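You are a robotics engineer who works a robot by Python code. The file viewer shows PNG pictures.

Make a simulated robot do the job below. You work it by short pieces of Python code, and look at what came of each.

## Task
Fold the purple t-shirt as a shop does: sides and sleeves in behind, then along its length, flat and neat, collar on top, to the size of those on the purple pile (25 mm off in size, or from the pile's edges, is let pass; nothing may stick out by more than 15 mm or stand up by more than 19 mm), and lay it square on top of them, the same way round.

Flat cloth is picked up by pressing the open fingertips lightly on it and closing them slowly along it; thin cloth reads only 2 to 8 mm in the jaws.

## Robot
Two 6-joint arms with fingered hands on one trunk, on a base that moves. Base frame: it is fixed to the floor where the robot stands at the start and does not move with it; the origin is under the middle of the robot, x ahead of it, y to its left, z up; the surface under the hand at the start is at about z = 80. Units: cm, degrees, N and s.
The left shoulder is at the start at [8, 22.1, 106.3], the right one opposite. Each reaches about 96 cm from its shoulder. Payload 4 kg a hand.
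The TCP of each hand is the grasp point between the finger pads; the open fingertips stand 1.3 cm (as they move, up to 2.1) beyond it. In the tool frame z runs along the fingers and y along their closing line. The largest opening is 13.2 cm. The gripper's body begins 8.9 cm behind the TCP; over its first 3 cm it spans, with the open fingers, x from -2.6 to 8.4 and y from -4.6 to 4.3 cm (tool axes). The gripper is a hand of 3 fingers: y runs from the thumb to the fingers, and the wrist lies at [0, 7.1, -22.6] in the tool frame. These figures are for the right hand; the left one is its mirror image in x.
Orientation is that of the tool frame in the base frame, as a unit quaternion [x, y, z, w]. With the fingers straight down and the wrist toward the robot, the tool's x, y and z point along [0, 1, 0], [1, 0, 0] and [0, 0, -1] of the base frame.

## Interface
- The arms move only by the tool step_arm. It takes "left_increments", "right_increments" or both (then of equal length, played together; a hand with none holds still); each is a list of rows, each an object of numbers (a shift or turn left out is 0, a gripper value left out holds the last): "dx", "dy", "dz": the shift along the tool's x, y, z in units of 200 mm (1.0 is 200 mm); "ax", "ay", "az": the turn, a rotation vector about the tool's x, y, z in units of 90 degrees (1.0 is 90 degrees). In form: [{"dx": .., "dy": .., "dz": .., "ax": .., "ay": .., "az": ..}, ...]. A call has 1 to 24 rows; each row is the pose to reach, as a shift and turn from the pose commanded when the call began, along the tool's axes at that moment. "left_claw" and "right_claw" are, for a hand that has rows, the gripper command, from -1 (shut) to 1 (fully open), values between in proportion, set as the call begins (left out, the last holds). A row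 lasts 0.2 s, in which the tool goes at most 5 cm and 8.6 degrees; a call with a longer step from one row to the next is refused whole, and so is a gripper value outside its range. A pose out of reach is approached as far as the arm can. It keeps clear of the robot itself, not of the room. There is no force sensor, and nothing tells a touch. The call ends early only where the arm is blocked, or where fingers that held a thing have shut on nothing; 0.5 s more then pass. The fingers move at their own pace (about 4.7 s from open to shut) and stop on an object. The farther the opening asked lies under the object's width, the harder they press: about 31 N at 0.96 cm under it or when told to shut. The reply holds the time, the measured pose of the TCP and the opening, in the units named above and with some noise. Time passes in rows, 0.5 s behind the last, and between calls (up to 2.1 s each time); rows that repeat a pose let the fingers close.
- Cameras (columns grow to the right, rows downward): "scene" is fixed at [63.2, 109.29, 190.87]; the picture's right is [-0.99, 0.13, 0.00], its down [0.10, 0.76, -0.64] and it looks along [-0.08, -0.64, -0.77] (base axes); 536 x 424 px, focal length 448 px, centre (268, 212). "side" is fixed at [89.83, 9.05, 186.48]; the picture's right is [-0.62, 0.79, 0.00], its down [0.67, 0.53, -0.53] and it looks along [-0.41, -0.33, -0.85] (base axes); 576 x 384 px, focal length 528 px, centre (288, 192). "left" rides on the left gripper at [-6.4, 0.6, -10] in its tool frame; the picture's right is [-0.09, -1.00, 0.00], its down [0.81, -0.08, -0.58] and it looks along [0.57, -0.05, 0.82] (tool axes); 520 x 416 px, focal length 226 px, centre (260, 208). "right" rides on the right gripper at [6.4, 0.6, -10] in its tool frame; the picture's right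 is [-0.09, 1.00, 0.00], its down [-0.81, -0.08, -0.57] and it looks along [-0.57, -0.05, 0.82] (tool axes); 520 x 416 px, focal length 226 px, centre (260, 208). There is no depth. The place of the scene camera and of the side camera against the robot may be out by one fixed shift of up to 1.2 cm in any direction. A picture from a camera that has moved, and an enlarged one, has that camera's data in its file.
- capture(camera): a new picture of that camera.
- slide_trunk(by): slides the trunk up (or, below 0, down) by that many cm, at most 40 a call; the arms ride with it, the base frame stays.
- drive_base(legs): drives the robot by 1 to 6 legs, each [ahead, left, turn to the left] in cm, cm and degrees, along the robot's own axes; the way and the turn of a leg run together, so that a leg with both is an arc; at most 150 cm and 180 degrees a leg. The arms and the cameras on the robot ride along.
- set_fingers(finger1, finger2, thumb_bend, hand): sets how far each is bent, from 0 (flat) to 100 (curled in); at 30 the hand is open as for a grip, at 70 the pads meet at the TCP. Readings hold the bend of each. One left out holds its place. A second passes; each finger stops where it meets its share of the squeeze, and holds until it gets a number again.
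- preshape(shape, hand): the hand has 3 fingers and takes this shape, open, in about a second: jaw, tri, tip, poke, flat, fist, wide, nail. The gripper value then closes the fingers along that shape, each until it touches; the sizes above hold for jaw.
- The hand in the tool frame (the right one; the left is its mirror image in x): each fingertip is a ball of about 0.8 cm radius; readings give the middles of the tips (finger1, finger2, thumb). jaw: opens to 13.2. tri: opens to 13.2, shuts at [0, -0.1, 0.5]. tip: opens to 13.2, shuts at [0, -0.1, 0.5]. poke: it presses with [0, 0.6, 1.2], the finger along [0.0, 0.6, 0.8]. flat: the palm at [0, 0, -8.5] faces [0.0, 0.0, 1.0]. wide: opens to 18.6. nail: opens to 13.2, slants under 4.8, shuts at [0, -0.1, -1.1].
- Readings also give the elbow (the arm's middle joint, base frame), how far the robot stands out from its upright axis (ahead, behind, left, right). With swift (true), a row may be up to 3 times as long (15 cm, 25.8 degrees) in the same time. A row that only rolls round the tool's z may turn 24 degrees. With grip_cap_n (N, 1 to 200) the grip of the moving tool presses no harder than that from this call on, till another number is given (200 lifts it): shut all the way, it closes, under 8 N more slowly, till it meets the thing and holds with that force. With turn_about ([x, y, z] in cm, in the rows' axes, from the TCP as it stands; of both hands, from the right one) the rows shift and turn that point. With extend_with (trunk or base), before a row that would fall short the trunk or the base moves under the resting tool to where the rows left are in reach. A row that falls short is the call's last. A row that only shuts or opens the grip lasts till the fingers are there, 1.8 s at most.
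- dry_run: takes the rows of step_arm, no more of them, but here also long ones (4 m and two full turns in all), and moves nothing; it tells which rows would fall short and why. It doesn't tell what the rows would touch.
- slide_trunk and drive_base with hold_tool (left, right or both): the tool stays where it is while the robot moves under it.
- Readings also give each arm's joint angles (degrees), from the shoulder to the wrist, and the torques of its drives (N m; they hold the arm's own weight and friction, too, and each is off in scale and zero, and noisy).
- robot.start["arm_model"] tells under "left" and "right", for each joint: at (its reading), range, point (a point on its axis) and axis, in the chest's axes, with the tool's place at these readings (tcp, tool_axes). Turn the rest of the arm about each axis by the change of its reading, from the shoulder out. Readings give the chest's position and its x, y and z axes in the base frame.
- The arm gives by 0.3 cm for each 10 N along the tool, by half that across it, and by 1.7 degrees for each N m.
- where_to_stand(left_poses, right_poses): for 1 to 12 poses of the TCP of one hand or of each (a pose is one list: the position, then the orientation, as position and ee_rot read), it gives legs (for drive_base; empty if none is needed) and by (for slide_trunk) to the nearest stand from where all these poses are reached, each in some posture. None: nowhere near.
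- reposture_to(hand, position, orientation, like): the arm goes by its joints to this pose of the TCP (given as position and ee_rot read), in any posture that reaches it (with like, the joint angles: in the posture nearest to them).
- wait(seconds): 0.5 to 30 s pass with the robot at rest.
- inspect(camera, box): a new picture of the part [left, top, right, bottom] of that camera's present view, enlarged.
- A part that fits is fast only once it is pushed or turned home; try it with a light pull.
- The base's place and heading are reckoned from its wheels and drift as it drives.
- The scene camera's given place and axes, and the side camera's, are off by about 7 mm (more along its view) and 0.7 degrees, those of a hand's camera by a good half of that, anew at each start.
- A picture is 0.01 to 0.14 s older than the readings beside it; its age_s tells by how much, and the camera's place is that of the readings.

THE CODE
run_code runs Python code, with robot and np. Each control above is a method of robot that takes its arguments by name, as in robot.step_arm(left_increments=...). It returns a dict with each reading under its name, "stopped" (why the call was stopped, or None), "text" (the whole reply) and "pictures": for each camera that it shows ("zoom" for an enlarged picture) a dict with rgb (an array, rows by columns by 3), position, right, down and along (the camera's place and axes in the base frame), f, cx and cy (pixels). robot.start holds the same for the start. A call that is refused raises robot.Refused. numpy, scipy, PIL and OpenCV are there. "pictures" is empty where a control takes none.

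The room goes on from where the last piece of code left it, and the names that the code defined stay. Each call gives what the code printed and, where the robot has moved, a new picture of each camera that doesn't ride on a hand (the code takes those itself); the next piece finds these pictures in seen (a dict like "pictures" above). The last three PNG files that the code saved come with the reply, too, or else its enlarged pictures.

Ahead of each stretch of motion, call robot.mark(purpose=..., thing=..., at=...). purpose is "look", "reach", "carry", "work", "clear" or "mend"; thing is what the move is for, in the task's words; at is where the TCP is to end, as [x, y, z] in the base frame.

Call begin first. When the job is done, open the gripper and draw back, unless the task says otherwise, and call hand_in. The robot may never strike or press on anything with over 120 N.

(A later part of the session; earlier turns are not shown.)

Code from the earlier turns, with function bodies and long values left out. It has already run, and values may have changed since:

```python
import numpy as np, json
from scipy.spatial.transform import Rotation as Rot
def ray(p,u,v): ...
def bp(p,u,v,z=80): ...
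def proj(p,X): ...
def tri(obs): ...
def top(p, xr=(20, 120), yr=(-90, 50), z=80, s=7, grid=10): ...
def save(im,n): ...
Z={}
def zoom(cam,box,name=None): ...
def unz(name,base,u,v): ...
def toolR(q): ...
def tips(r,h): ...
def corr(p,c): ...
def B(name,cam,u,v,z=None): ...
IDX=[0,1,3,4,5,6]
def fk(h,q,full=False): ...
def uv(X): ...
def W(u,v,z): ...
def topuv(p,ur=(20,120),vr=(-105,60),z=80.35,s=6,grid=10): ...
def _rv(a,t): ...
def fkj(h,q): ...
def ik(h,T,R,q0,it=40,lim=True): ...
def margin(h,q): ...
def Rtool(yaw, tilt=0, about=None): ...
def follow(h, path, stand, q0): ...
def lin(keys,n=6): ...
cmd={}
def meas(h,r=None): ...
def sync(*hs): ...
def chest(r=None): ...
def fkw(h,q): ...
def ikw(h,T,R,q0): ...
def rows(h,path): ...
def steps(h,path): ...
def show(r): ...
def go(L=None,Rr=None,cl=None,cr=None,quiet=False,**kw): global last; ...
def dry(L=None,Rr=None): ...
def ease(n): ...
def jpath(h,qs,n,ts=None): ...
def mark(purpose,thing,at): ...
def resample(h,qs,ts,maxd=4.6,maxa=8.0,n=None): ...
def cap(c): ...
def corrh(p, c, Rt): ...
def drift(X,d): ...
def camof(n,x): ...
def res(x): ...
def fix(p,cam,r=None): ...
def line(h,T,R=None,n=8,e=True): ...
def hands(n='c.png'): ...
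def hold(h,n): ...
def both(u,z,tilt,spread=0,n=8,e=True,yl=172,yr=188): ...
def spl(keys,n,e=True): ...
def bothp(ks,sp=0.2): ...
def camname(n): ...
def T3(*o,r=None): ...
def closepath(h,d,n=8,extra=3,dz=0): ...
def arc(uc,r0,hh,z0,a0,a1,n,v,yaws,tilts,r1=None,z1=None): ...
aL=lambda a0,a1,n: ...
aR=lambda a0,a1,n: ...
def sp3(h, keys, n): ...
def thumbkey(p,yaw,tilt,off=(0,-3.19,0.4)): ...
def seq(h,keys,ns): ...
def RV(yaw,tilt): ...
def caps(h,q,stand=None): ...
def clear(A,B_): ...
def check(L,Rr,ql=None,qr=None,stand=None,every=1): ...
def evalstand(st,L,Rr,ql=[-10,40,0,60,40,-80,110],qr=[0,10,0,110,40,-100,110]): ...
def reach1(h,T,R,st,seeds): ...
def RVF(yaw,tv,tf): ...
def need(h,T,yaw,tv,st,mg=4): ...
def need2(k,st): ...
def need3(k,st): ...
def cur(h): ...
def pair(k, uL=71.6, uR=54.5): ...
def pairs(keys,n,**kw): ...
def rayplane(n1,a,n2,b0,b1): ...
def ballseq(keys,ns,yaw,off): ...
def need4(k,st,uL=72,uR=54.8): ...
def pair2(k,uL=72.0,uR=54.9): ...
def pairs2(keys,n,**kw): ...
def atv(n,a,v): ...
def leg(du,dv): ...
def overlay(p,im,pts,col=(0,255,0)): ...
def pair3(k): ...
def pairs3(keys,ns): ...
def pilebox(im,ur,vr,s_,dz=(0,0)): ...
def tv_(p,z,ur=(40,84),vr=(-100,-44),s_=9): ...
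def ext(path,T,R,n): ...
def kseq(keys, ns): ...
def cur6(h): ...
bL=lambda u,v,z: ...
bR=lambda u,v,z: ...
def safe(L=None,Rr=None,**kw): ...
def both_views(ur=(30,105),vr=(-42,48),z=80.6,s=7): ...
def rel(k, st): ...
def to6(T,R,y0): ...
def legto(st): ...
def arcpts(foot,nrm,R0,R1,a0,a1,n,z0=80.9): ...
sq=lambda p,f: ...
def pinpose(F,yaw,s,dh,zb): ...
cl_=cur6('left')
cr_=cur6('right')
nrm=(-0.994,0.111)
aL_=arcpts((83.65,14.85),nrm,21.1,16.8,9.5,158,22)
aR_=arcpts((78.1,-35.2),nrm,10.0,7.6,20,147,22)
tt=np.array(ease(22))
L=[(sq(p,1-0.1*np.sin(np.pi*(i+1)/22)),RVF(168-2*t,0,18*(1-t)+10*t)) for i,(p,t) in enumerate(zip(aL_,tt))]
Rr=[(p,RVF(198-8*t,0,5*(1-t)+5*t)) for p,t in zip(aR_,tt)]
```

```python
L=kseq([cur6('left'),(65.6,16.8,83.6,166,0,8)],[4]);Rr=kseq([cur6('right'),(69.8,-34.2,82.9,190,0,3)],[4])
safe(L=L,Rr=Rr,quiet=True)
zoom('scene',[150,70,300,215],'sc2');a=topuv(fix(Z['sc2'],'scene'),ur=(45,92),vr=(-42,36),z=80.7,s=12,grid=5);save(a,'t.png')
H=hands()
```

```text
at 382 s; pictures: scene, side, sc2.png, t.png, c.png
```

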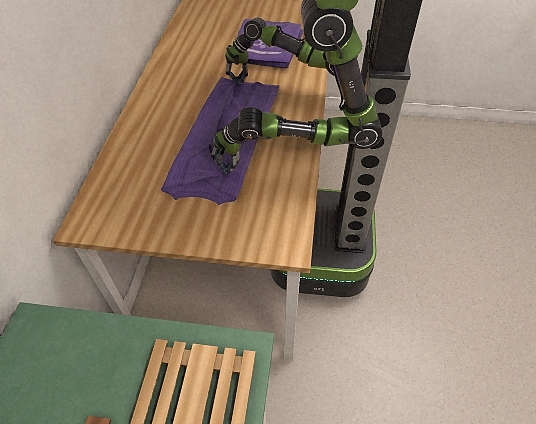

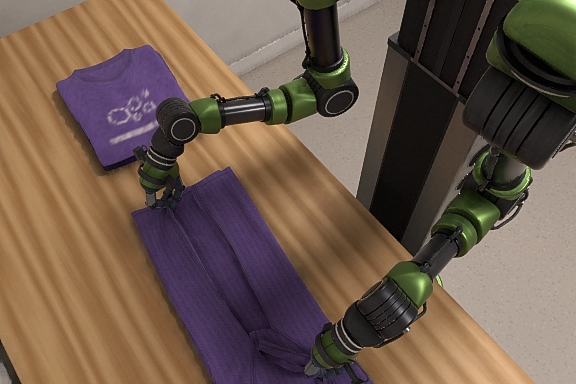

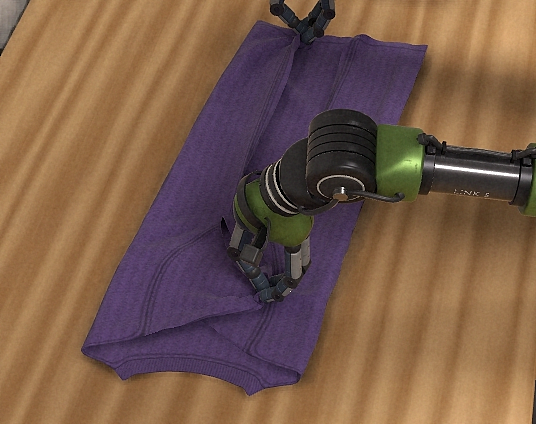

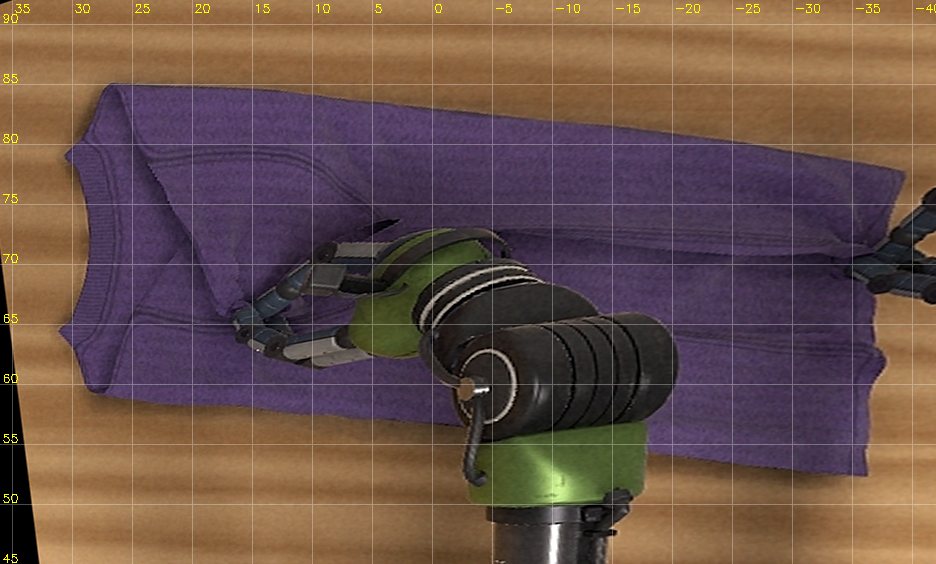

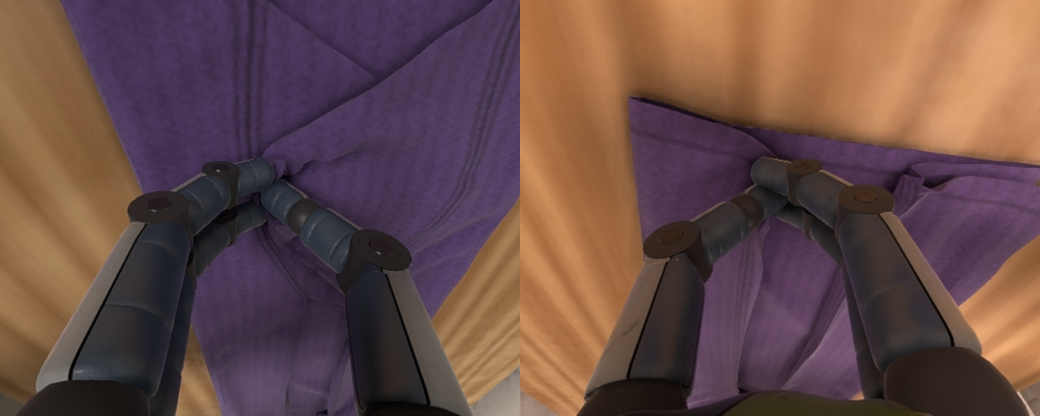

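```python
mark('clear','purple t-shirt',(68,12,89))
L=kseq([cur6('left'),(65.3,16.8,83.9,166,0,8),(68,12,89,160,0,0)],[3,4]);Rr=kseq([cur6('right'),(69.6,-34.2,83.2,190,0,3),(68,-34,89,190,0,0)],[3,4])
safe(L=L,Rr=Rr,cl=-0.6,cr=-0.6)
H=hands();zoom('scene',[175,135,250,200],'sc3');zoom('side',[125,160,345,384],'sd3');
```

```text
t 383.9 stopped None chest [ 28.   -6.5 137.2] [25.02, -13.48, -14.3]
left [67.8  12.01 89.1 ] err [-0.2   0.01  0.1 ] 0.3 gap 2.78 bend [62.0, 62.0, 61.0] tips [[-1.25, 2.16, 0.53], [1.18, 2.11, 0.59], [-0.02, -2.24, 0.36]] 
   q [-3.2, -16.7, 0.0, 132.6, 11.0, -77.3, 164.1] tq [0.49, 4.18, -0.21, 6.4, 0.22, 0.46, -0.01]
right [ 67.83 -34.01  89.09] err [-0.17 -0.01  0.09] 0.2 gap 2.68 bend [62.0, 62.0, 62.0] tips [[1.2, 2.11, 0.52], [-1.22, 2.22, 0.6], [-0.04, -2.3, 0.46]] 
   q [15.3, -16.3, 0.0, 132.2, 16.0, -78.8, 157.1] tq [0.29, 1.95, -0.3, 4.91, 0.02, 0.43, 0.17]
at 384 s; pictures: scene, side, c.png, sc3.png, sd3.png
```

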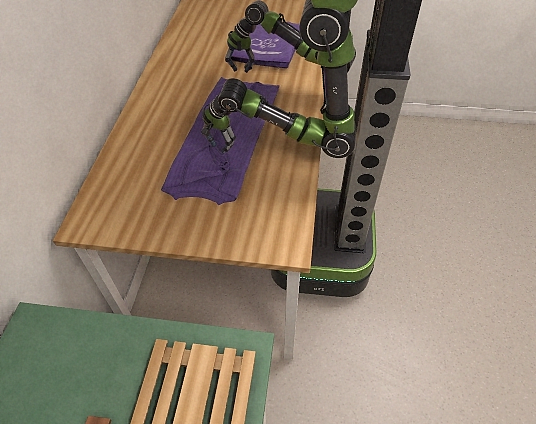

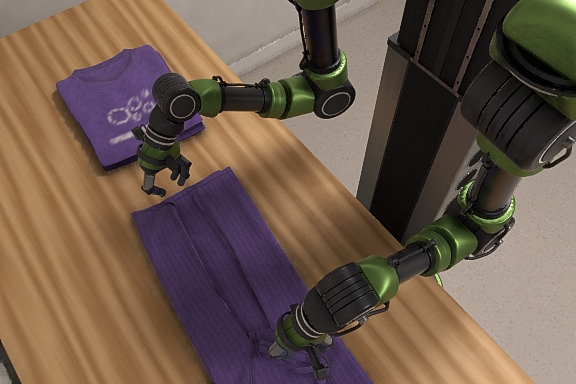

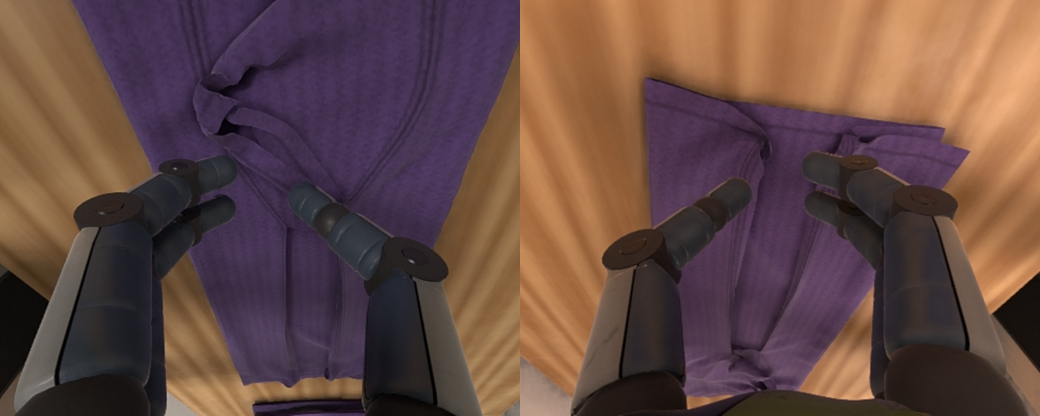

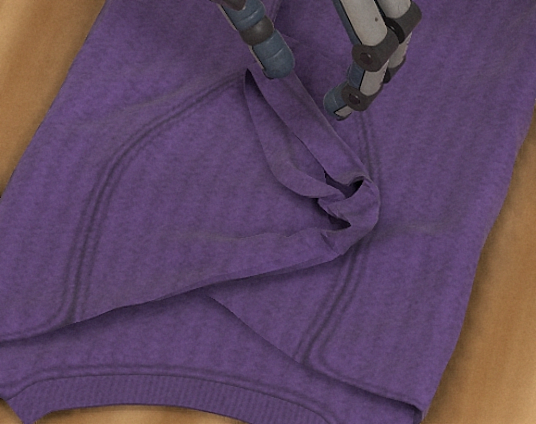

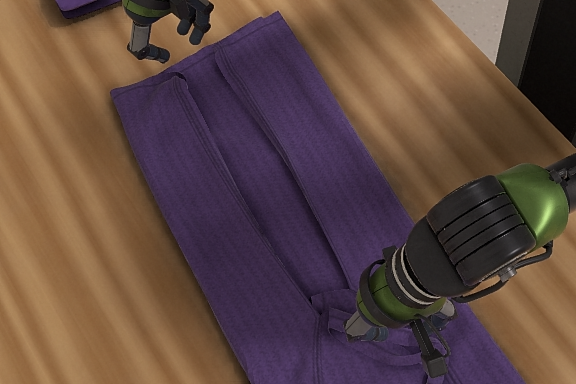

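```python
zoom('left',[170,30,380,230],'l1')
Z['lH']=H['left']
for n,a,b in(('B',(345,198),(248,70)),('hole',(226,127),(351,186)),('outer',(193,103),(381,213)),('hole2',(212,83),(342,224)),('edge',(277,118),(280,182)),('toped',(240,55),(310,258))):print(n,T3(('lH',)+a,('sc3',)+b))
```

```text
B (array([72.71,  7.72, 84.62]), array([0.51, 0.51]))
hole (array([65.62, 14.42, 83.  ]), array([0.34, 0.34]))
outer (array([63.83, 16.3 , 82.93]), array([0.54, 0.54]))
hole2 (array([65.61, 17.2 , 82.97]), array([0.37, 0.37]))
edge (array([69.35, 14.23, 82.85]), array([0.13, 0.13]))
toped (array([67.47, 18.16, 81.21]), array([0.52, 0.52]))
at 384 s; pictures: l1.png
```

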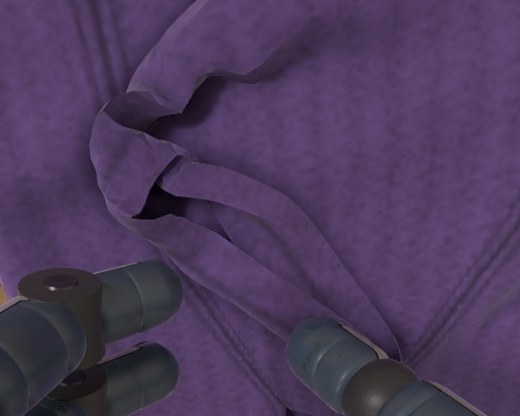

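```python
mark('work','purple t-shirt',(57,13,84))
Rs=RVF(167,0,-17);offT=np.array([0,-4.15,0.4])
tp=lambda u,v,z:(np.array([u,v,z])-Rs@offT,Rs)
L=ext(line('left',*tp(70.4,17.1,85),4),*tp(70.3,17.0,82.2),3)
L=ext(L,*tp(60.3,12.2,82.25),9)
L=ext(L,*tp(59.5,11.8,87),3)
check(L,hold('right',len(L)),every=5)
safe(L=L,cl=0.0)
H=hands();zoom('scene',[175,135,260,205],'sc3');
```

```text
[67.7 13.2 88.5] [ -1. -15. 130.  12. -81. 164.] 0.0 [ 15. -16. 131.  16. -79. 158.] 0.0 clr 31.6 elb [ 30.  16. 100.] [ 30. -27. 100.]
[66.6 18.  84.6] [  7.  -9. 120.  11. -90. 163.] 0.0 [ 15. -16. 131.  16. -79. 158.] 0.0 clr 31.4 elb [ 34.  15. 100.] [ 30. -27. 100.]
[62.2 15.9 83.8] [  4. -16. 125.  10. -87. 165.] 0.0 [ 15. -16. 131.  16. -79. 158.] 0.0 clr 31.0 elb [ 29.  15. 100.] [ 30. -27. 100.]
[56.6 13.1 83.8] [ -2. -26. 132.   8. -83. 171.] 0.0 [ 15. -16. 131.  16. -79. 158.] 0.0 clr 32.4 elb [ 23.  16. 102.] [ 30. -27. 100.]
[56.  12.9 87.2] [ -3. -26. 137.   7. -89. 172.] 0.3 [ 15. -16. 131.  16. -79. 158.] 0.0 clr 32.4 elb [ 23.  16. 102.] [ 30. -27. 100.]
[55.8 12.7 88.6] [ -4. -25. 139.   7. -91. 172.] 0.7 [ 15. -16. 131.  16. -79. 158.] 0.0 clr 32.4 elb [ 23.  16. 102.] [ 30. -27. 100.]
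t 388.4 stopped None chest [ 28.   -6.5 137.2] [25.02, -13.48, -14.3]
left [55.6  12.99 88.6 ] err [-0.15  0.25  0.04] 0.4 gap 6.5 bend [50.0, 50.0, 50.0] tips [[-1.19, 4.0, 0.53], [1.22, 4.0, 0.48], [-0.04, -4.11, 0.31]] 
   q [-3.4, -26.2, 0.0, 140.0, 7.2, -90.8, 172.6] tq [0.4, -0.22, -0.18, 5.92, 0.18, 0.36, 0.06]
right [ 67.82 -34.    89.1 ] err [-0.18 -0.    0.1 ] 0.2 gap 2.68 bend [62.0, 62.0, 62.0] tips [[1.2, 2.11, 0.52], [-1.22, 2.22, 0.6], [-0.04, -2.3, 0.46]] 
   q [15.2, -16.2, 0.0, 132.1, 16.0, -79.0, 157.2] tq [0.24, 2.62, 0.0, 5.44, 0.13, 0.37, 0.04]
at 388 s; pictures: scene, side, c.png, sc3.png
```

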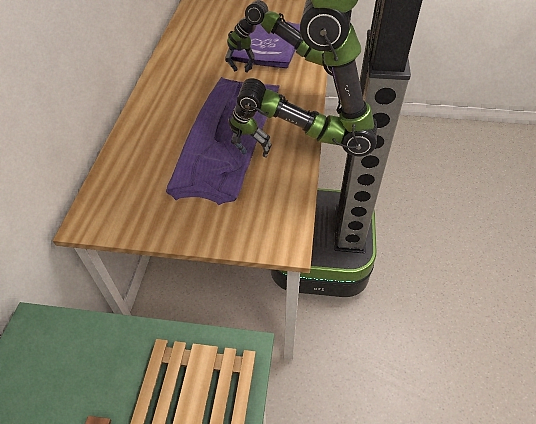

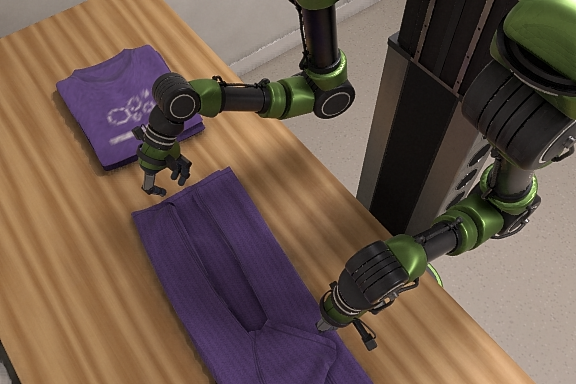

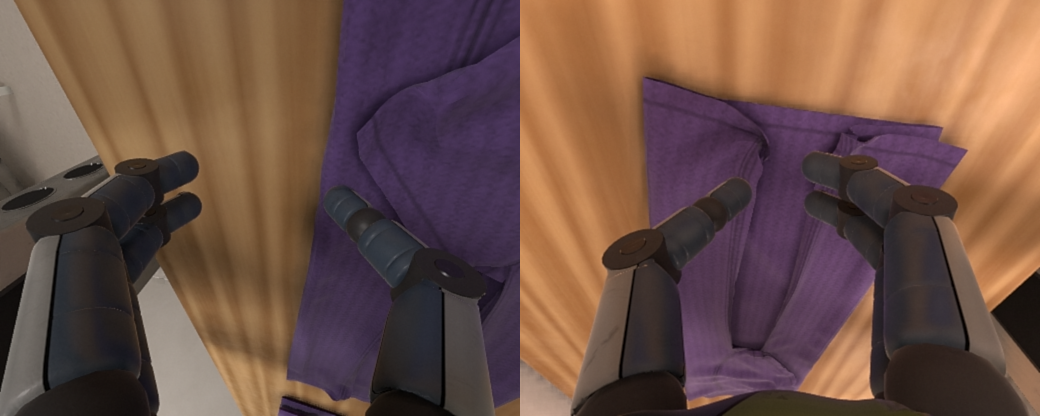

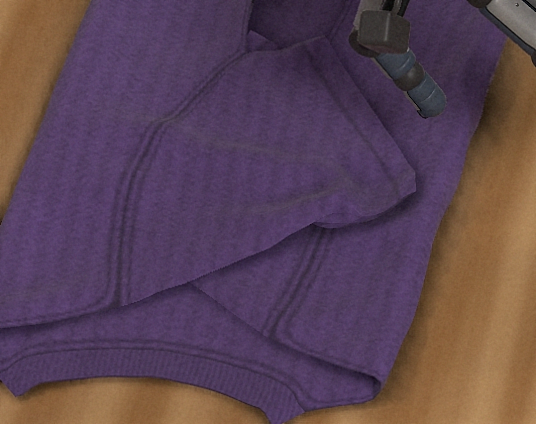

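```python
zoom('scene',[150,70,300,215],'sc2');zoom('side',[110,150,400,384],'sd1')
a=topuv(fix(Z['sc2'],'scene'),ur=(45,92),vr=(-42,36),z=80.7,s=12,grid=5);b=topuv(fix(Z['sd1'],'side'),ur=(45,92),vr=(-42,36),z=80.7,s=12,grid=5);save(np.vstack([a,b]),'t.png')
zoom('right',[100,40,480,260],'r1');zoom('side',[120,155,250,245],'sd3');
```

```text
at 388 s; pictures: t.png, r1.png, sd3.png
```

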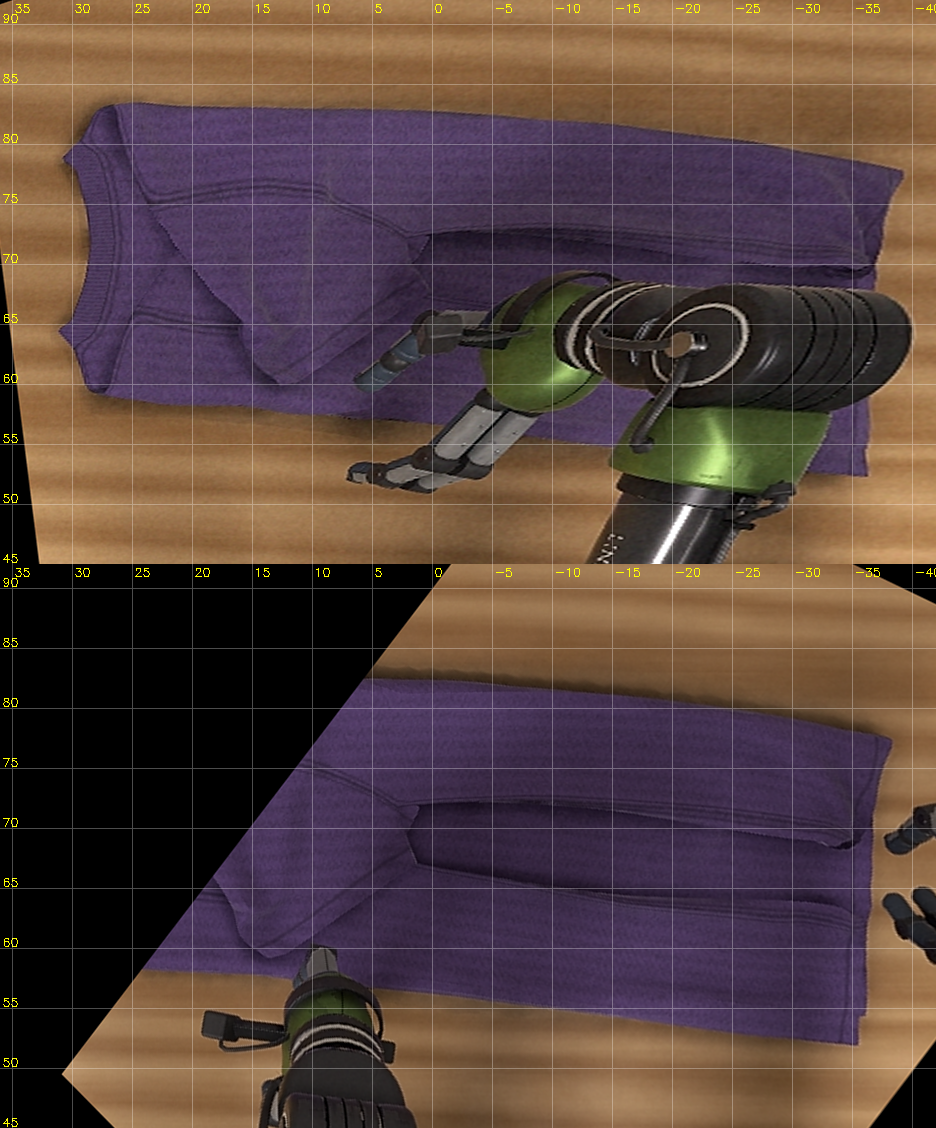

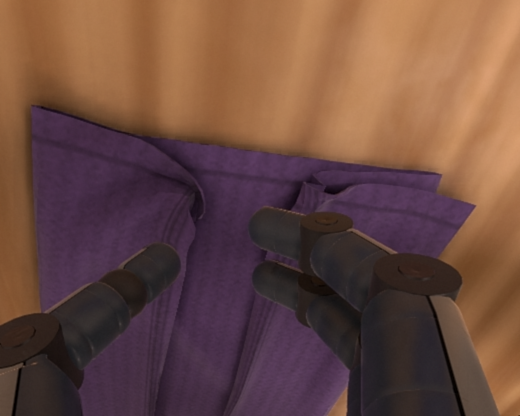

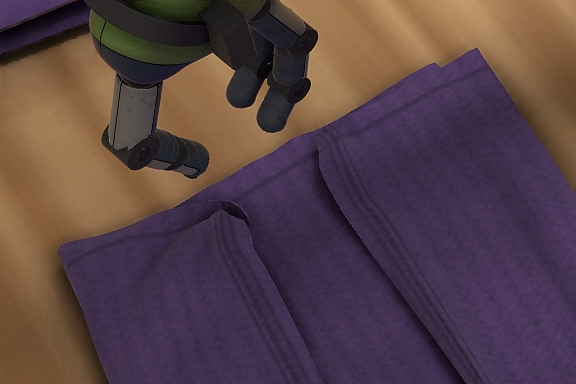

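```python
qL0=[10,8,0,85,40,-90,95];qR0=[-50,8,0,85,35,-68,120]
def pr(M,hs,psi,tvL,tvR,tfL=0,tfR=0):
    Rz=Rot.from_euler('z',psi,degrees=True).as_matrix();d=Rz@np.array([hs,0,0]);M=np.array(M,float)
    return (M+d,Rz@RVF(90,tvL,tfL)),(M-d,Rz@RVF(270,tvR,tfR))
for hd in(-20,-28):
  for relv in(13,8,3,-2):
    for hs,tl,tr in((8.4,25,15),(8.4,25,25),(10,15,15),(10,25,25)):
        st=(25,20-relv,150,hd);a,b=pr((70.5,20,83),hs,-6,tl,tr)
        (ql,el,_),=follow('left',[a],st,qL0);(qr,er,_),=follow('right',[b],st,qR0)
        print(hd,relv,hs,tl,tr,ql[IDX].round(),round(el,1),qr[IDX].round(),round(er,1),round(clear(caps('left',ql,st),caps('right',qr,st)),1))
```

```text
-20 13 8.4 25 15 [  34.   10.   64.   60. -100.   66.] 0.0 [-64.  25.  52.  18. -59. 133.] 0.0 -0.9
-20 13 8.4 25 25 [  34.   10.   64.   60. -100.   66.] 0.0 [-67.  34.  37.  11. -59. 139.] 0.0 -4.6
-20 13 10 15 15 [ 29.   9.  69.  53. -95.  72.] 0.0 [-66.  23.  55.  18. -60. 135.] 0.0 -2.6
-20 13 10 25 25 [ 33.  13.  60.  60. -99.  66.] 0.0 [-68.  31.  42.  10. -61. 140.] 0.0 -4.6
-20 8 8.4 25 15 [ 27.   8.  66.  62. -95.  70.] 0.0 [-60.  19.  62.  19. -64. 130.] 0.0 1.4
-20 8 8.4 25 25 [ 27.   8.  66.  62. -95.  70.] 0.0 [-63.  25.  52.  11. -66. 136.] 0.0 -2.5
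-20 8 10 15 15 [ 22.   8.  70.  54. -90.  76.] 0.0 [-61.  16.  65.  19. -64. 132.] 0.0 -0.3
-20 8 10 25 25 [ 26.  11.  62.  62. -94.  69.] 0.0 [-65.  23.  56.  10. -67. 138.] 0.0 -2.6
-20 3 8.4 25 15 [ 20.   8.  66.  64. -89.  73.] 0.0 [-55.  13.  70.  20. -68. 126.] 0.0 3.7
-20 3 8.4 25 25 [ 20.   8.  66.  64. -89.  73.] 0.0 [-59.  18.  63.  11. -71. 132.] 0.0 -0.4
-20 3 10 15 15 [ 15.   9.  70.  55. -84.  80.] 0.0 [-57.  11.  73.  20. -68. 128.] 0.0 2.1
-20 3 10 25 25 [ 20.  11.  63.  64. -88.  73.] 0.0 [-60.  16.  66.  11. -71. 134.] 0.0 -0.4
-20 -2 8.4 25 15 [ 13.   8.  66.  66. -82.  76.] 0.0 [-50.   8.  76.  21. -71. 121.] 0.0 3.8
-20 -2 8.4 25 25 [ 13.   8.  66.  66. -82.  76.] 0.0 [-54.  13.  70.  12. -74. 128.] 0.0 1.7
-20 -2 10 15 15 [  9.  10.  68.  56. -79.  83.] 0.0 [-51.   6.  79.  21. -71. 123.] 0.0 4.2
-20 -2 10 25 25 [ 13.  11.  62.  66. -82.  75.] 0.0 [-55.  11.  73.  12. -74. 129.] 0.0 2.0
-28 13 8.4 25 15 [  46.    7.   67.   59. -104.   65.] 0.0 [-70.  31.  43.  20. -56. 129.] 0.0 -2.3
-28 13 8.4 25 25 [  46.    7.   67.   59. -104.   65.] 0.0 [-72.  46.  14.  13. -49. 133.] 0.0 -6.0
-28 13 10 15 15 [ 41.   6.  73.  52. -98.  70.] 0.0 [-71.  28.  47.  19. -58. 131.] 0.0 -3.9
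-28 13 10 25 25 [  45.    9.   64.   59. -103.   65.] 0.0 [-74.  38.  29.  11. -56. 136.] 0.0 -6.0
-28 8 8.4 25 15 [ 39.   5.  70.  61. -98.  69.] 0.0 [-66.  23.  55.  20. -62. 127.] 0.0 0.1
-28 8 8.4 25 25 [ 39.   5.  70.  61. -98.  69.] 0.0 [-69.  30.  43.  12. -63. 132.] 0.0 -3.7
-28 8 10 15 15 [ 33.   5.  75.  53. -93.  75.] 0.0 [-67.  21.  59.  20. -63. 128.] 0.0 -1.6
-28 8 10 25 25 [ 38.   7.  67.  61. -97.  69.] 0.0 [-70.  28.  48.  11. -65. 134.] 0.0 -3.9
-28 3 8.4 25 15 [ 31.   4.  71.  63. -92.  73.] 0.0 [-61.  18.  64.  21. -67. 123.] 0.0 2.6
-28 3 8.4 25 25 [ 31.   4.  71.  63. -92.  73.] 0.0 [-64.  23.  55.  12. -69. 129.] 0.0 -1.5
-28 3 10 15 15 [ 26.   4.  75.  55. -87.  79.] 0.0 [-62.  15.  67.  21. -67. 125.] 0.0 1.0
-28 3 10 25 25 [ 31.   6.  68.  64. -91.  72.] 0.0 [-66.  21.  59.  12. -70. 131.] 0.0 -1.6
-28 -2 8.4 25 15 [ 24.   4.  71.  65. -85.  76.] 0.0 [-56.  13.  70.  22. -70. 118.] 0.0 3.8
-28 -2 8.4 25 25 [ 24.   4.  71.  65. -85.  76.] 0.0 [-60.  17.  64.  13. -72. 125.] 0.0 0.8
-28 -2 10 15 15 [ 19.   5.  74.  56. -81.  83.] 0.0 [-57.  11.  73.  22. -71. 120.] 0.0 3.4
-28 -2 10 25 25 [ 24.   7.  68.  65. -85.  75.] 0.0 [-61.  15.  67.  12. -73. 126.] 0.0 0.9
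at 388 s; pictures: none, as the robot has not moved
```

```python
for hd in(-20,-10,0):
  for du in(45,40):
    for relv,z,hs,tl,tr in((8,83,10,15,15),(3,83,10,15,15),(3,83,8.4,25,20),(-12,86,10,-35,-35),(-12,82,8.4,-6,-6),(-5,100,10,0,0)):
        st=(70.5-du,20-relv,150,hd);a,b=pr((70.5,20,z),hs,-6,tl,tr)
        (ql,el,_),=follow('left',[a],st,qL0);(qr,er,_),=follow('right',[b],st,qR0)
        print(hd,du,relv,z,hs,tl,tr,ql[IDX].round(),round(el,1),qr[IDX].round(),round(er,1),round(clear(caps('left',ql,st),caps('right',qr,st)),1))
```

```text
-20 45 8 83 10 15 15 [ 22.   7.  71.  54. -90.  76.] 0.0 [-62.  16.  66.  18. -64. 132.] 0.0 -0.4
-20 45 3 83 10 15 15 [ 15.   8.  71.  55. -84.  80.] 0.0 [-57.  10.  74.  20. -68. 128.] 0.0 2.1
-20 45 3 83 8.4 25 20 [ 20.   7.  67.  64. -89.  73.] 0.0 [-58.  15.  68.  15. -69. 130.] 0.0 1.6
-20 45 -12 86 10 -35 -35 [-24.  30.  47.   4. -74. 127.] 0.0 [-10.  -3.  79.  74. -91.  75.] 0.0 6.7
-20 45 -12 82 8.4 -6 -6 [-14.  16.  63.  33. -66. 108.] 0.0 [-25.  -2.  83.  47. -76.  91.] 0.0 3.5
-20 45 -5 100 10 0 0 [ -3.  11. 100.  38. -96. 116.] 0.0 [-40.   0. 113.  35. -93. 124.] 0.0 4.6
-20 40 8 83 10 15 15 [ 22.  -1.  81.  54. -91.  77.] 0.0 [-66.  10.  75.  17. -65. 138.] 0.0 -0.6
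-20 40 3 83 10 15 15 [ 15.  -0.  80.  55. -85.  82.] 0.0 [-61.   4.  82.  18. -68. 133.] 0.0 2.2
-20 40 3 83 8.4 25 20 [ 20.  -1.  77.  64. -89.  75.] 0.0 [-62.   8.  77.  14. -70. 135.] 0.0 1.6
-20 40 -12 86 10 -35 -35 [-28.  23.  59.   4. -79. 131.] 0.0 [ -8. -11.  86.  74. -92.  75.] 0.0 6.7
-20 40 -12 82 8.4 -6 -6 [-18.   9.  73.  31. -66. 113.] 0.0 [-26.  -9.  91.  47. -76.  92.] 0.0 3.5
-20 40 -5 100 10 0 0 [ -5.   4. 108.  38. -95. 119.] 0.0 [-43.  -7. 120.  34. -91. 127.] 0.0 5.1
-10 45 8 83 10 15 15 [  9.  13.  63.  55. -86.  76.] 0.0 [-55.  10.  74.  17. -65. 137.] 0.0 0.9
-10 45 3 83 10 15 15 [  3.  14.  62.  56. -81.  80.] 0.0 [-50.   5.  81.  18. -68. 132.] 0.0 3.0
-10 45 3 83 8.4 25 20 [  7.  13.  59.  65. -85.  73.] 0.0 [-51.   9.  76.  15. -70. 133.] 0.0 2.6
-10 45 -12 86 10 -35 -35 [-33.  47.  16.   5. -60. 125.] 0.0 [  2.  -9.  85.  74. -92.  75.] 0.0 6.7
-10 45 -12 82 8.4 -6 -6 [-24.  24.  51.  34. -62. 105.] 0.0 [-15.  -8.  90.  47. -77.  92.] 0.0 3.5
-10 45 -5 100 10 0 0 [-14.  17.  91.  38. -93. 115.] 0.0 [-32.  -6. 119.  35. -92. 126.] 0.0 5.3
-10 40 8 83 10 15 15 [  9.   5.  74.  55. -88.  78.] 0.0 [-60.   5.  81.  15. -65. 142.] 0.0 0.7
-10 40 3 83 10 15 15 [  2.   5.  74.  56. -82.  82.] 0.0 [-55.  -1.  88.  17. -68. 137.] 0.0 3.1
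-10 40 3 83 8.4 25 20 [  6.   4.  71.  65. -86.  75.] 0.0 [-55.   3.  83.  13. -71. 139.] 0.0 2.6
-10 40 -12 86 10 -35 -35 [-37.  32.  45.   4. -73. 130.] 0.0 [  5. -16.  91.  73. -94.  73.] 0.0 6.7
-10 40 -12 82 8.4 -6 -6 [-27.  16.  63.  32. -64. 111.] 0.0 [-16. -15.  96.  47. -75.  92.] 0.0 3.5
-10 40 -5 100 10 0 0 [-16.  10. 101.  37. -94. 119.] 0.0 [-36. -13. 126.  33. -90. 128.] 0.0 5.6
0 45 8 83 10 15 15 [ -3.  21.  52.  56. -83.  75.] 0.0 [-48.   5.  81.  16. -66. 140.] 0.0 2.0
0 45 3 83 10 15 15 [ -9.  22.  51.  57. -78.  77.] 0.0 [-43.  -1.  87.  17. -68. 135.] 0.0 3.8
0 45 3 83 8.4 25 20 [ -5.  21.  48.  66. -82.  70.] 0.0 [-43.   3.  83.  14. -71. 136.] 0.0 3.3
0 45 -12 86 10 -35 -35 [-42.  43.  27.   4. -67. 125.] 3.4 [ 16. -15.  90.  73. -96.  73.] 0.0 4.8
0 45 -12 82 8.4 -6 -6 [-33.  36.  31.  37. -56.  99.] 0.0 [ -3. -14.  95.  47. -77.  90.] 0.0 3.5
0 45 -5 100 10 0 0 [-24.  23.  82.  38. -91. 113.] 0.0 [-23. -12. 125.  34. -91. 126.] 0.0 5.8
0 40 8 83 10 15 15 [ -3.  11.  66.  55. -85.  78.] 0.0 [-54.  -0.  87.  14. -65. 146.] 0.0 1.6
0 40 3 83 10 15 15 [-10.  12.  65.  56. -80.  82.] 0.0 [-49.  -6.  93.  16. -67. 141.] 0.0 3.7
0 40 3 83 8.4 25 20 [ -5.  11.  62.  66. -83.  75.] 0.0 [-49.  -2.  89.  12. -71. 142.] 0.0 3.3
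0 40 -12 86 10 -35 -35 [-46.  48.  14.   5. -59. 127.] 0.1 [ 20. -21.  95.  71. -99.  70.] 0.0 6.6
0 40 -12 82 8.4 -6 -6 [-36.  24.  51.  34. -61. 108.] 0.0 [ -4. -21. 101.  47. -75.  89.] 0.0 3.5
0 40 -5 100 10 0 0 [-26.  16.  92.  37. -92. 117.] 0.0 [-27. -19. 131.  33. -87. 129.] 0.0 5.9
at 388 s; pictures: none, as the robot has not moved
```

```python
mark('reach','purple t-shirt',(73.5,-35.3,81.7))
last=robot.slide_trunk(by=13);sync()
ST=(23,-30,150.2,-10)
psi=-6.4;Mh=(65.2,-34.3,88.5)
a,b=pr(Mh,8.5,psi,-5,-5);ka=to6(*a,84);kb=to6(*b,264);print(np.round(ka,1),np.round(kb,1))
kL=to6(*rel(ka,ST),94);kR=to6(*rel(kb,ST),274);print(np.round(kL,1),np.round(kR,1))
L=kseq([cur6('left'),(70,4,96,130,-2,-7),kL],[7,8]);Rr=kseq([cur6('right'),(63,-24,96,232,-2,0),kR],[7,8])
check(L,Rr,every=3);r=dry(L=L,Rr=Rr);print(legto(ST))
```

```text
[ 73.6 -35.2  88.5  83.6  -5.    0.6] [ 56.8 -33.4  88.5 263.6  -5.    0.6]
[78.8 -2.6 88.5 93.9 -5.  -0.3] [ 61.8  -3.8  88.5 273.9  -5.   -0.3]
[ 58.1  11.5 100.8] [ -5. -23. 136.  10. -90. 169.] 0.0 [ 15. -18. 132.  20. -79. 151.] 0.0 clr 32.2 elb [ 25.  16. 114.] [ 28. -27. 113.]
[64.8  7.4 98.5] [-10. -14. 125.  17. -85. 159.] 0.0 [ 12. -22. 130.  29. -80. 136.] 0.0 clr 27.1 elb [ 30.  16. 113.] [ 26. -26. 114.]
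[70.  4. 96.] [-12.  -6. 114.  23. -82. 145.] 0.0 [  5. -23. 126.  35. -80. 125.] 0.0 clr 18.8 elb [ 35.  16. 113.] [ 25. -28. 114.]
[74.   1.1 93.3] [-14.   0. 102.  28. -81. 131.] 0.0 [ -7. -22. 120.  38. -78. 119.] 0.0 clr 12.5 elb [ 39.  15. 113.] [ 26. -30. 114.]
[77.3 -1.3 90.5] [-16.   6.  90.  32. -80. 117.] 0.0 [-22. -17. 112.  40. -75. 115.] 0.0 clr 6.6 elb [ 43.  13. 113.] [ 29. -31. 113.]
[78.8 -2.6 88.5] [-17.  10.  82.  33. -80. 109.] 0.0 [-31. -11. 103.  41. -73. 112.] 0.0 clr 3.7 elb [ 46.  12. 114.] [ 33. -30. 113.]
every row is in reach
left fingertips at the last pose, as now bent (base frame): [[77.4, -18.8, 88.3], [75.1, -18.4, 88.3], [74.7, -26.7, 87.8]]
right fingertips at the last pose, as now bent (base frame): [[59.7, -21.5, 87.9], [57.3, -21.2, 87.9], [59.3, -17.0, 88.4]]
[-3.0496670555194054, -23.828642576161315, -10.299678721980492]
at 391 s; pictures: scene, side
```

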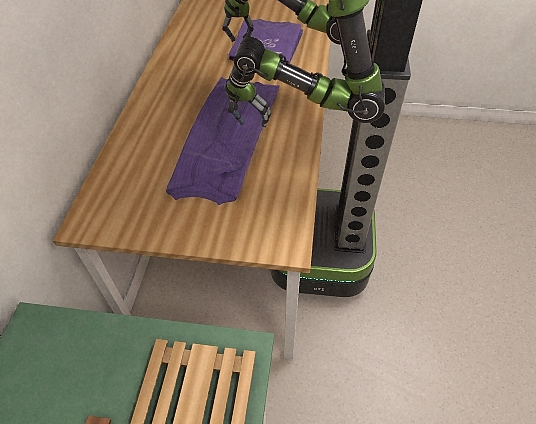

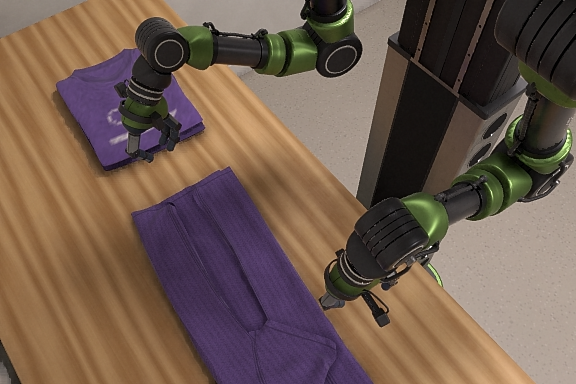

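```python
safe(L=L,Rr=Rr,cl=-0.5,cr=-0.5,quiet=True)
last=robot.drive_base(legs=[legto(ST)]);sync();show(last)
H=hands();zoom('scene',[150,140,260,215],'sc3');zoom('side',[110,140,260,260],'sd3');
```

```text
t 396.7 stopped None chest [ 22.9 -30.4 150.2] [14.26, -34.44, -24.8]
left [ 73.41 -35.71  88.54] err [0. 0. 0.] 0.0 gap 3.3 bend [60.0, 60.0, 60.0] tips [[-1.2, 2.35, 0.48], [1.16, 2.46, 0.51], [-0.08, -2.5, 0.36]] 
   q [-17.5, 9.8, 0.0, 82.9, 33.1, -80.2, 109.2] tq [0.23, 13.36, -0.43, 6.09, 0.34, 0.31, 0.01]
right [ 56.57 -33.67  88.56] err [0. 0. 0.] 0.0 gap 3.22 bend [60.0, 60.0, 60.0] tips [[1.28, 2.35, 0.5], [-1.2, 2.56, 0.51], [0.03, -2.61, 0.37]] 
   q [-30.7, -11.6, 0.0, 104.2, 41.3, -72.8, 111.5] tq [0.81, 4.24, -0.02, 5.56, 0.42, 0.21, 0.08]
at 397 s; pictures: scene, side, c.png, sc3.png, sd3.png
```

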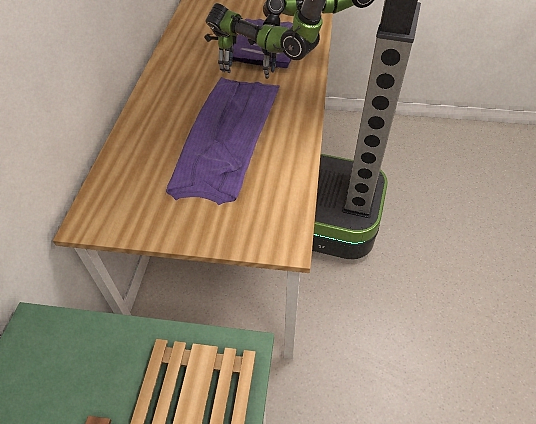

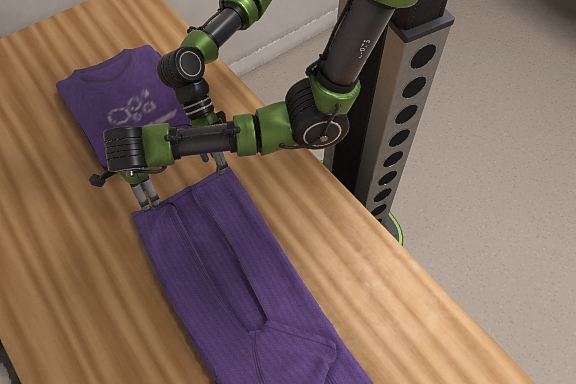

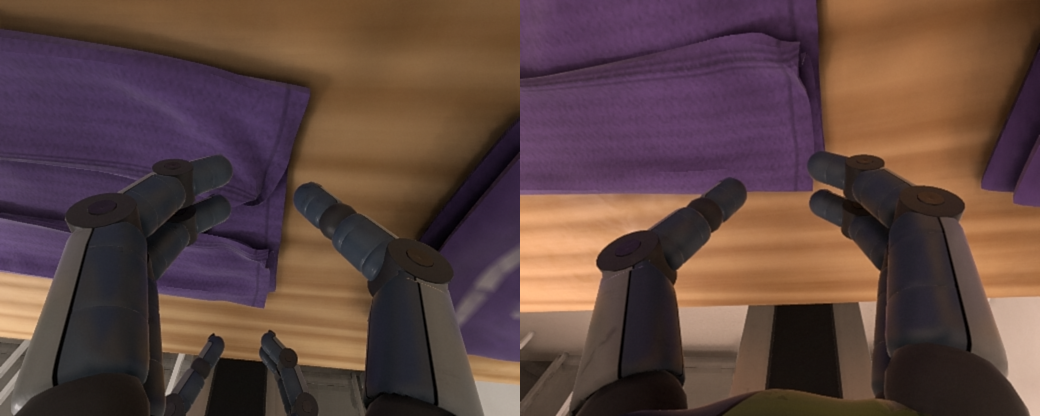

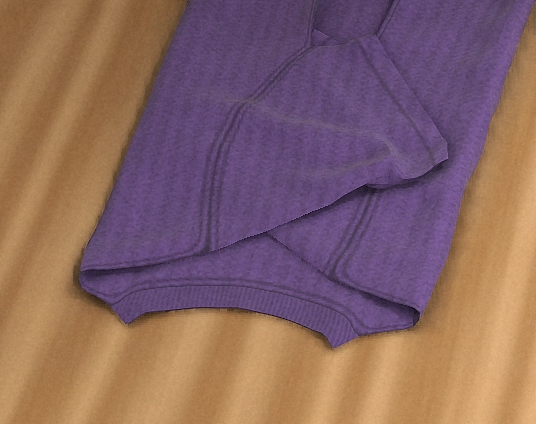

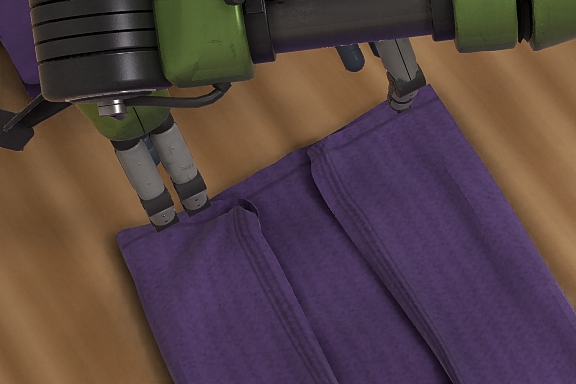

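```python
pL=fix(H['left'],'left');pR=fix(H['right'],'right')
for n,x,y,z in(('far corner',309,88,80.9),('e1',300,130,80.7),('e2',289,165,80.5),('e3',283,210,80.5),('flap in',255,203,81.3),('far side',200,62,80.9),('near corner',264,307,80.8),('pile',421,240,80.3)):print(n,uv(bp(pL,x,y,z)).round(1))
for n,x,y,z in(('near corner',292,191,80.8),('e1',302,140,80.4),('e2',299,70,80.4),('flap',283,70,81.3),('flap2',290,140,80.9),('side',150,192,80.8),('pile',462,188,80.3)):print(n,uv(bp(pR,x,y,z)).round(1))
```

```text
far corner [ 77.8 -38.4]
e1 [ 74.9 -38.1]
e2 [ 71.9 -37.4]
e3 [ 67.2 -37.1]
flap in [ 68.5 -34.5]
far side [ 79.4 -31. ]
near corner [ 51.2 -35.2]
pile [ 64.  -51.1]
near corner [ 51.9 -35.1]
e1 [ 56.3 -36.4]
e2 [ 61.1 -36.7]
flap [ 61.4 -35.7]
flap2 [ 56.6 -35.5]
side [ 53.8 -21.5]
pile [ 49.8 -49.3]
at 397 s; pictures: none, as the robot has not moved
```

```python
RL=RVF(84,-7,0);RR=RVF(264,-4.7,0)
L=ext(line('left',(73.3,-36.4,84),RL,3),(73.3,-36.4,81.42),RL,3);Rr=ext(line('right',(56.4,-35.1,84),RR,3),(56.4,-35.1,81.42),RR,3)
safe(L=L,Rr=Rr,cl=-0.545,cr=-0.545)
H=hands()
```

```text
t 398.4 stopped None chest [ 22.8 -30.2 150.2] [14.27, -34.43, -24.8]
left [ 73.37 -36.39  81.73] err [0.07 0.01 0.31] 0.6 gap 3.07 bend [61.0, 61.0, 61.0] tips [[-1.15, 2.29, 0.55], [1.2, 2.3, 0.56], [-0.02, -2.29, 0.39]] 
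   q [-19.1, 13.1, 0.0, 67.1, 33.1, -69.4, 104.8] tq [1.21, 10.39, 0.14, 3.51, -0.31, 0.29, -0.1]
right [ 56.4  -35.01  81.56] err [0.   0.09 0.14] 0.2 gap 2.99 bend [61.0, 61.0, 61.0] tips [[1.16, 2.2, 0.46], [-1.17, 2.28, 0.47], [-0.01, -2.53, 0.37]] 
   q [-28.3, -10.1, 0.0, 91.1, 44.3, -66.9, 101.4] tq [0.56, 3.34, 0.19, 3.61, 0.19, -0.07, 0.14]
at 398 s; pictures: scene, side, c.png
```

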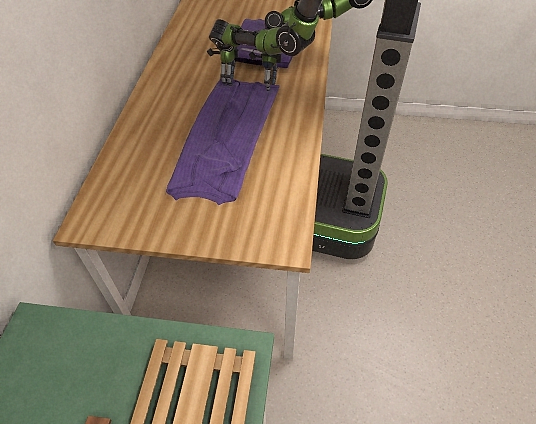

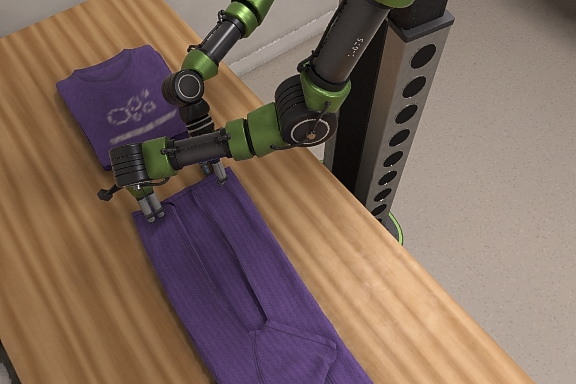

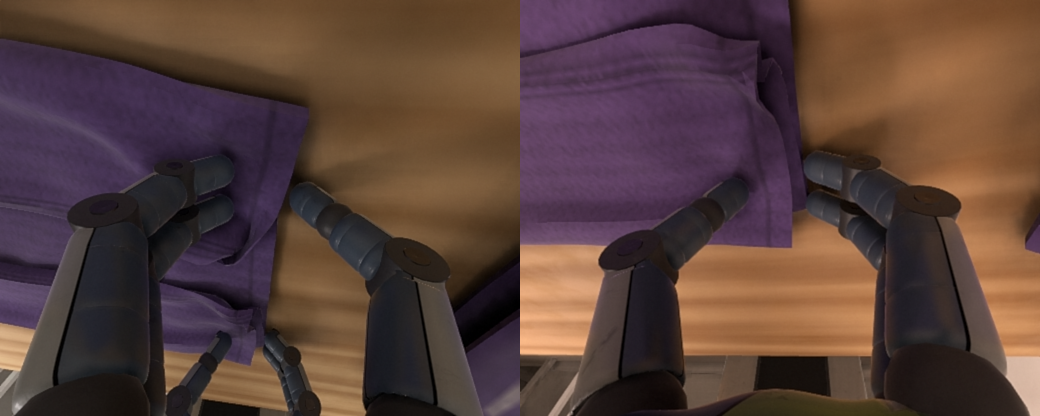

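```python
go(L=closepath('left',1.5,6,4,dz=0.1),Rr=closepath('right',-1.5,6,4),cl=-1,cr=-1)
mark('work','purple t-shirt',(69.5,15,84))
M=(cmd['left'][0]+cmd['right'][0])/2;d_=cmd['left'][0]-cmd['right'][0];HS=np.hypot(d_[0],d_[1])/2;psi0=np.degrees(np.arctan2(d_[1],d_[0]));print(M,HS,psi0)
TL,RL=cmd['left'];TR,RR=cmd['right']
safe(L=line('left',TL+[-0.15,-1.5,3.0],n=3),Rr=line('right',TR+[-0.15,-1.5,3.1],n=3))
H=hands();zoom('side',[110,140,260,260],'sd3');
```

```text
t 400.9 stopped None chest [ 22.9 -30.1 150.2] [14.27, -34.43, -24.8]
left [ 73.54 -34.79  81.73] err [0.09 0.12 0.21] 0.3 gap 0.0 bend [71.0, 71.0, 70.0] tips [[-1.26, 0.58, 0.49], [1.26, 0.44, 0.45], [0.01, -1.05, 0.44]] 
   q [-17.5, 12.1, 0.0, 68.6, 32.7, -70.8, 103.8] tq [-0.22, 10.61, -0.15, 4.53, 0.37, 0.41, -0.11]
right [ 56.65 -33.45  81.53] err [0.09 0.16 0.11] 0.2 gap 0.0 bend [71.0, 71.0, 68.0] tips [[1.27, 0.43, 0.58], [-1.22, 0.41, 0.56], [0.03, -1.11, 0.3]] 
   q [-30.8, -9.1, 0.0, 90.2, 43.9, -65.2, 103.4] tq [-0.29, 2.77, -0.15, 4.65, 0.35, -0.13, 0.23]
[ 65.00763653 -34.25830612  81.47      ] 8.475285417915291 -4.398767497043338
t 402.6 stopped None chest [ 23.  -30.1 150.2] [14.27, -34.43, -24.8]
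left [ 73.37 -36.28  84.52] err [0.06 0.13 0.  ] 0.3 gap 0.0 bend [71.0, 71.0, 70.0] tips [[-1.26, 0.58, 0.49], [1.26, 0.44, 0.45], [0.01, -1.05, 0.44]] 
   q [-19.2, 11.9, 0.0, 73.7, 31.8, -74.1, 108.1] tq [0.1, 13.41, -0.2, 6.4, 0.52, 0.26, 0.0]
right [ 56.42 -34.99  84.52] err [0.01 0.12 0.  ] 0.2 gap 0.0 bend [72.0, 71.0, 68.0] tips [[1.27, 0.43, 0.58], [-1.22, 0.41, 0.56], [0.03, -1.11, 0.3]] 
   q [-28.4, -11.3, 0.0, 97.3, 42.9, -70.5, 105.2] tq [0.35, 3.91, 0.23, 5.74, 0.37, 0.2, 0.17]
at 403 s; pictures: scene, side, c.png, sd3.png
```

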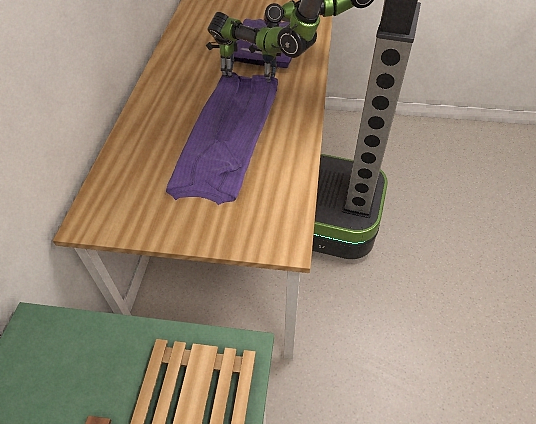

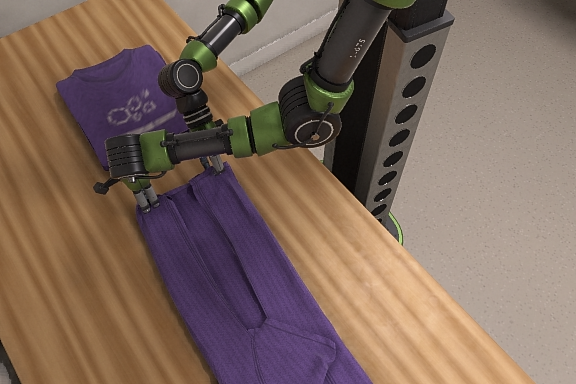

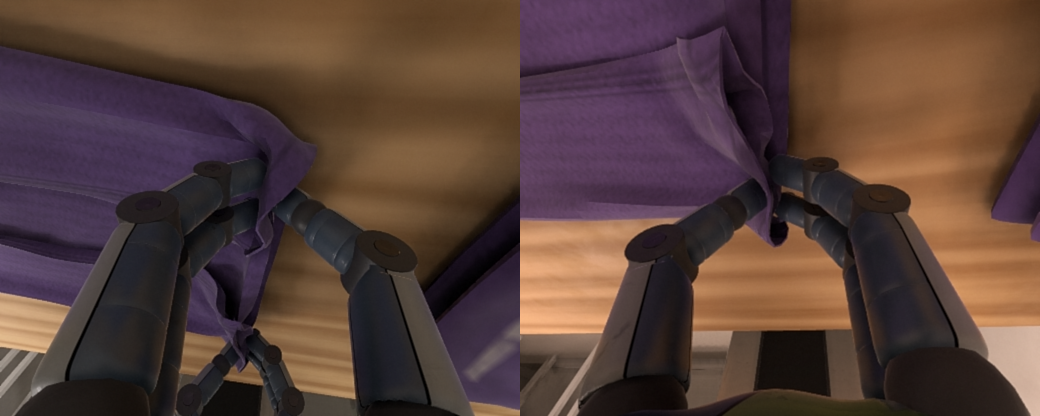

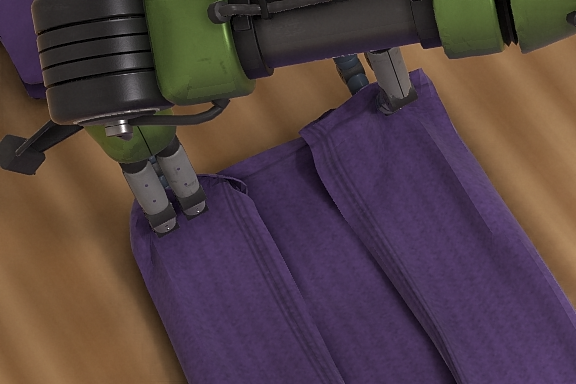

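```python
zoom('scene',[212,58,288,100],'sc3');zoom('left',[170,130,340,380],'l1');zoom('right',[130,0,340,270],'r1');
```

```text
at 403 s; pictures: sc3.png, l1.png, r1.png
```

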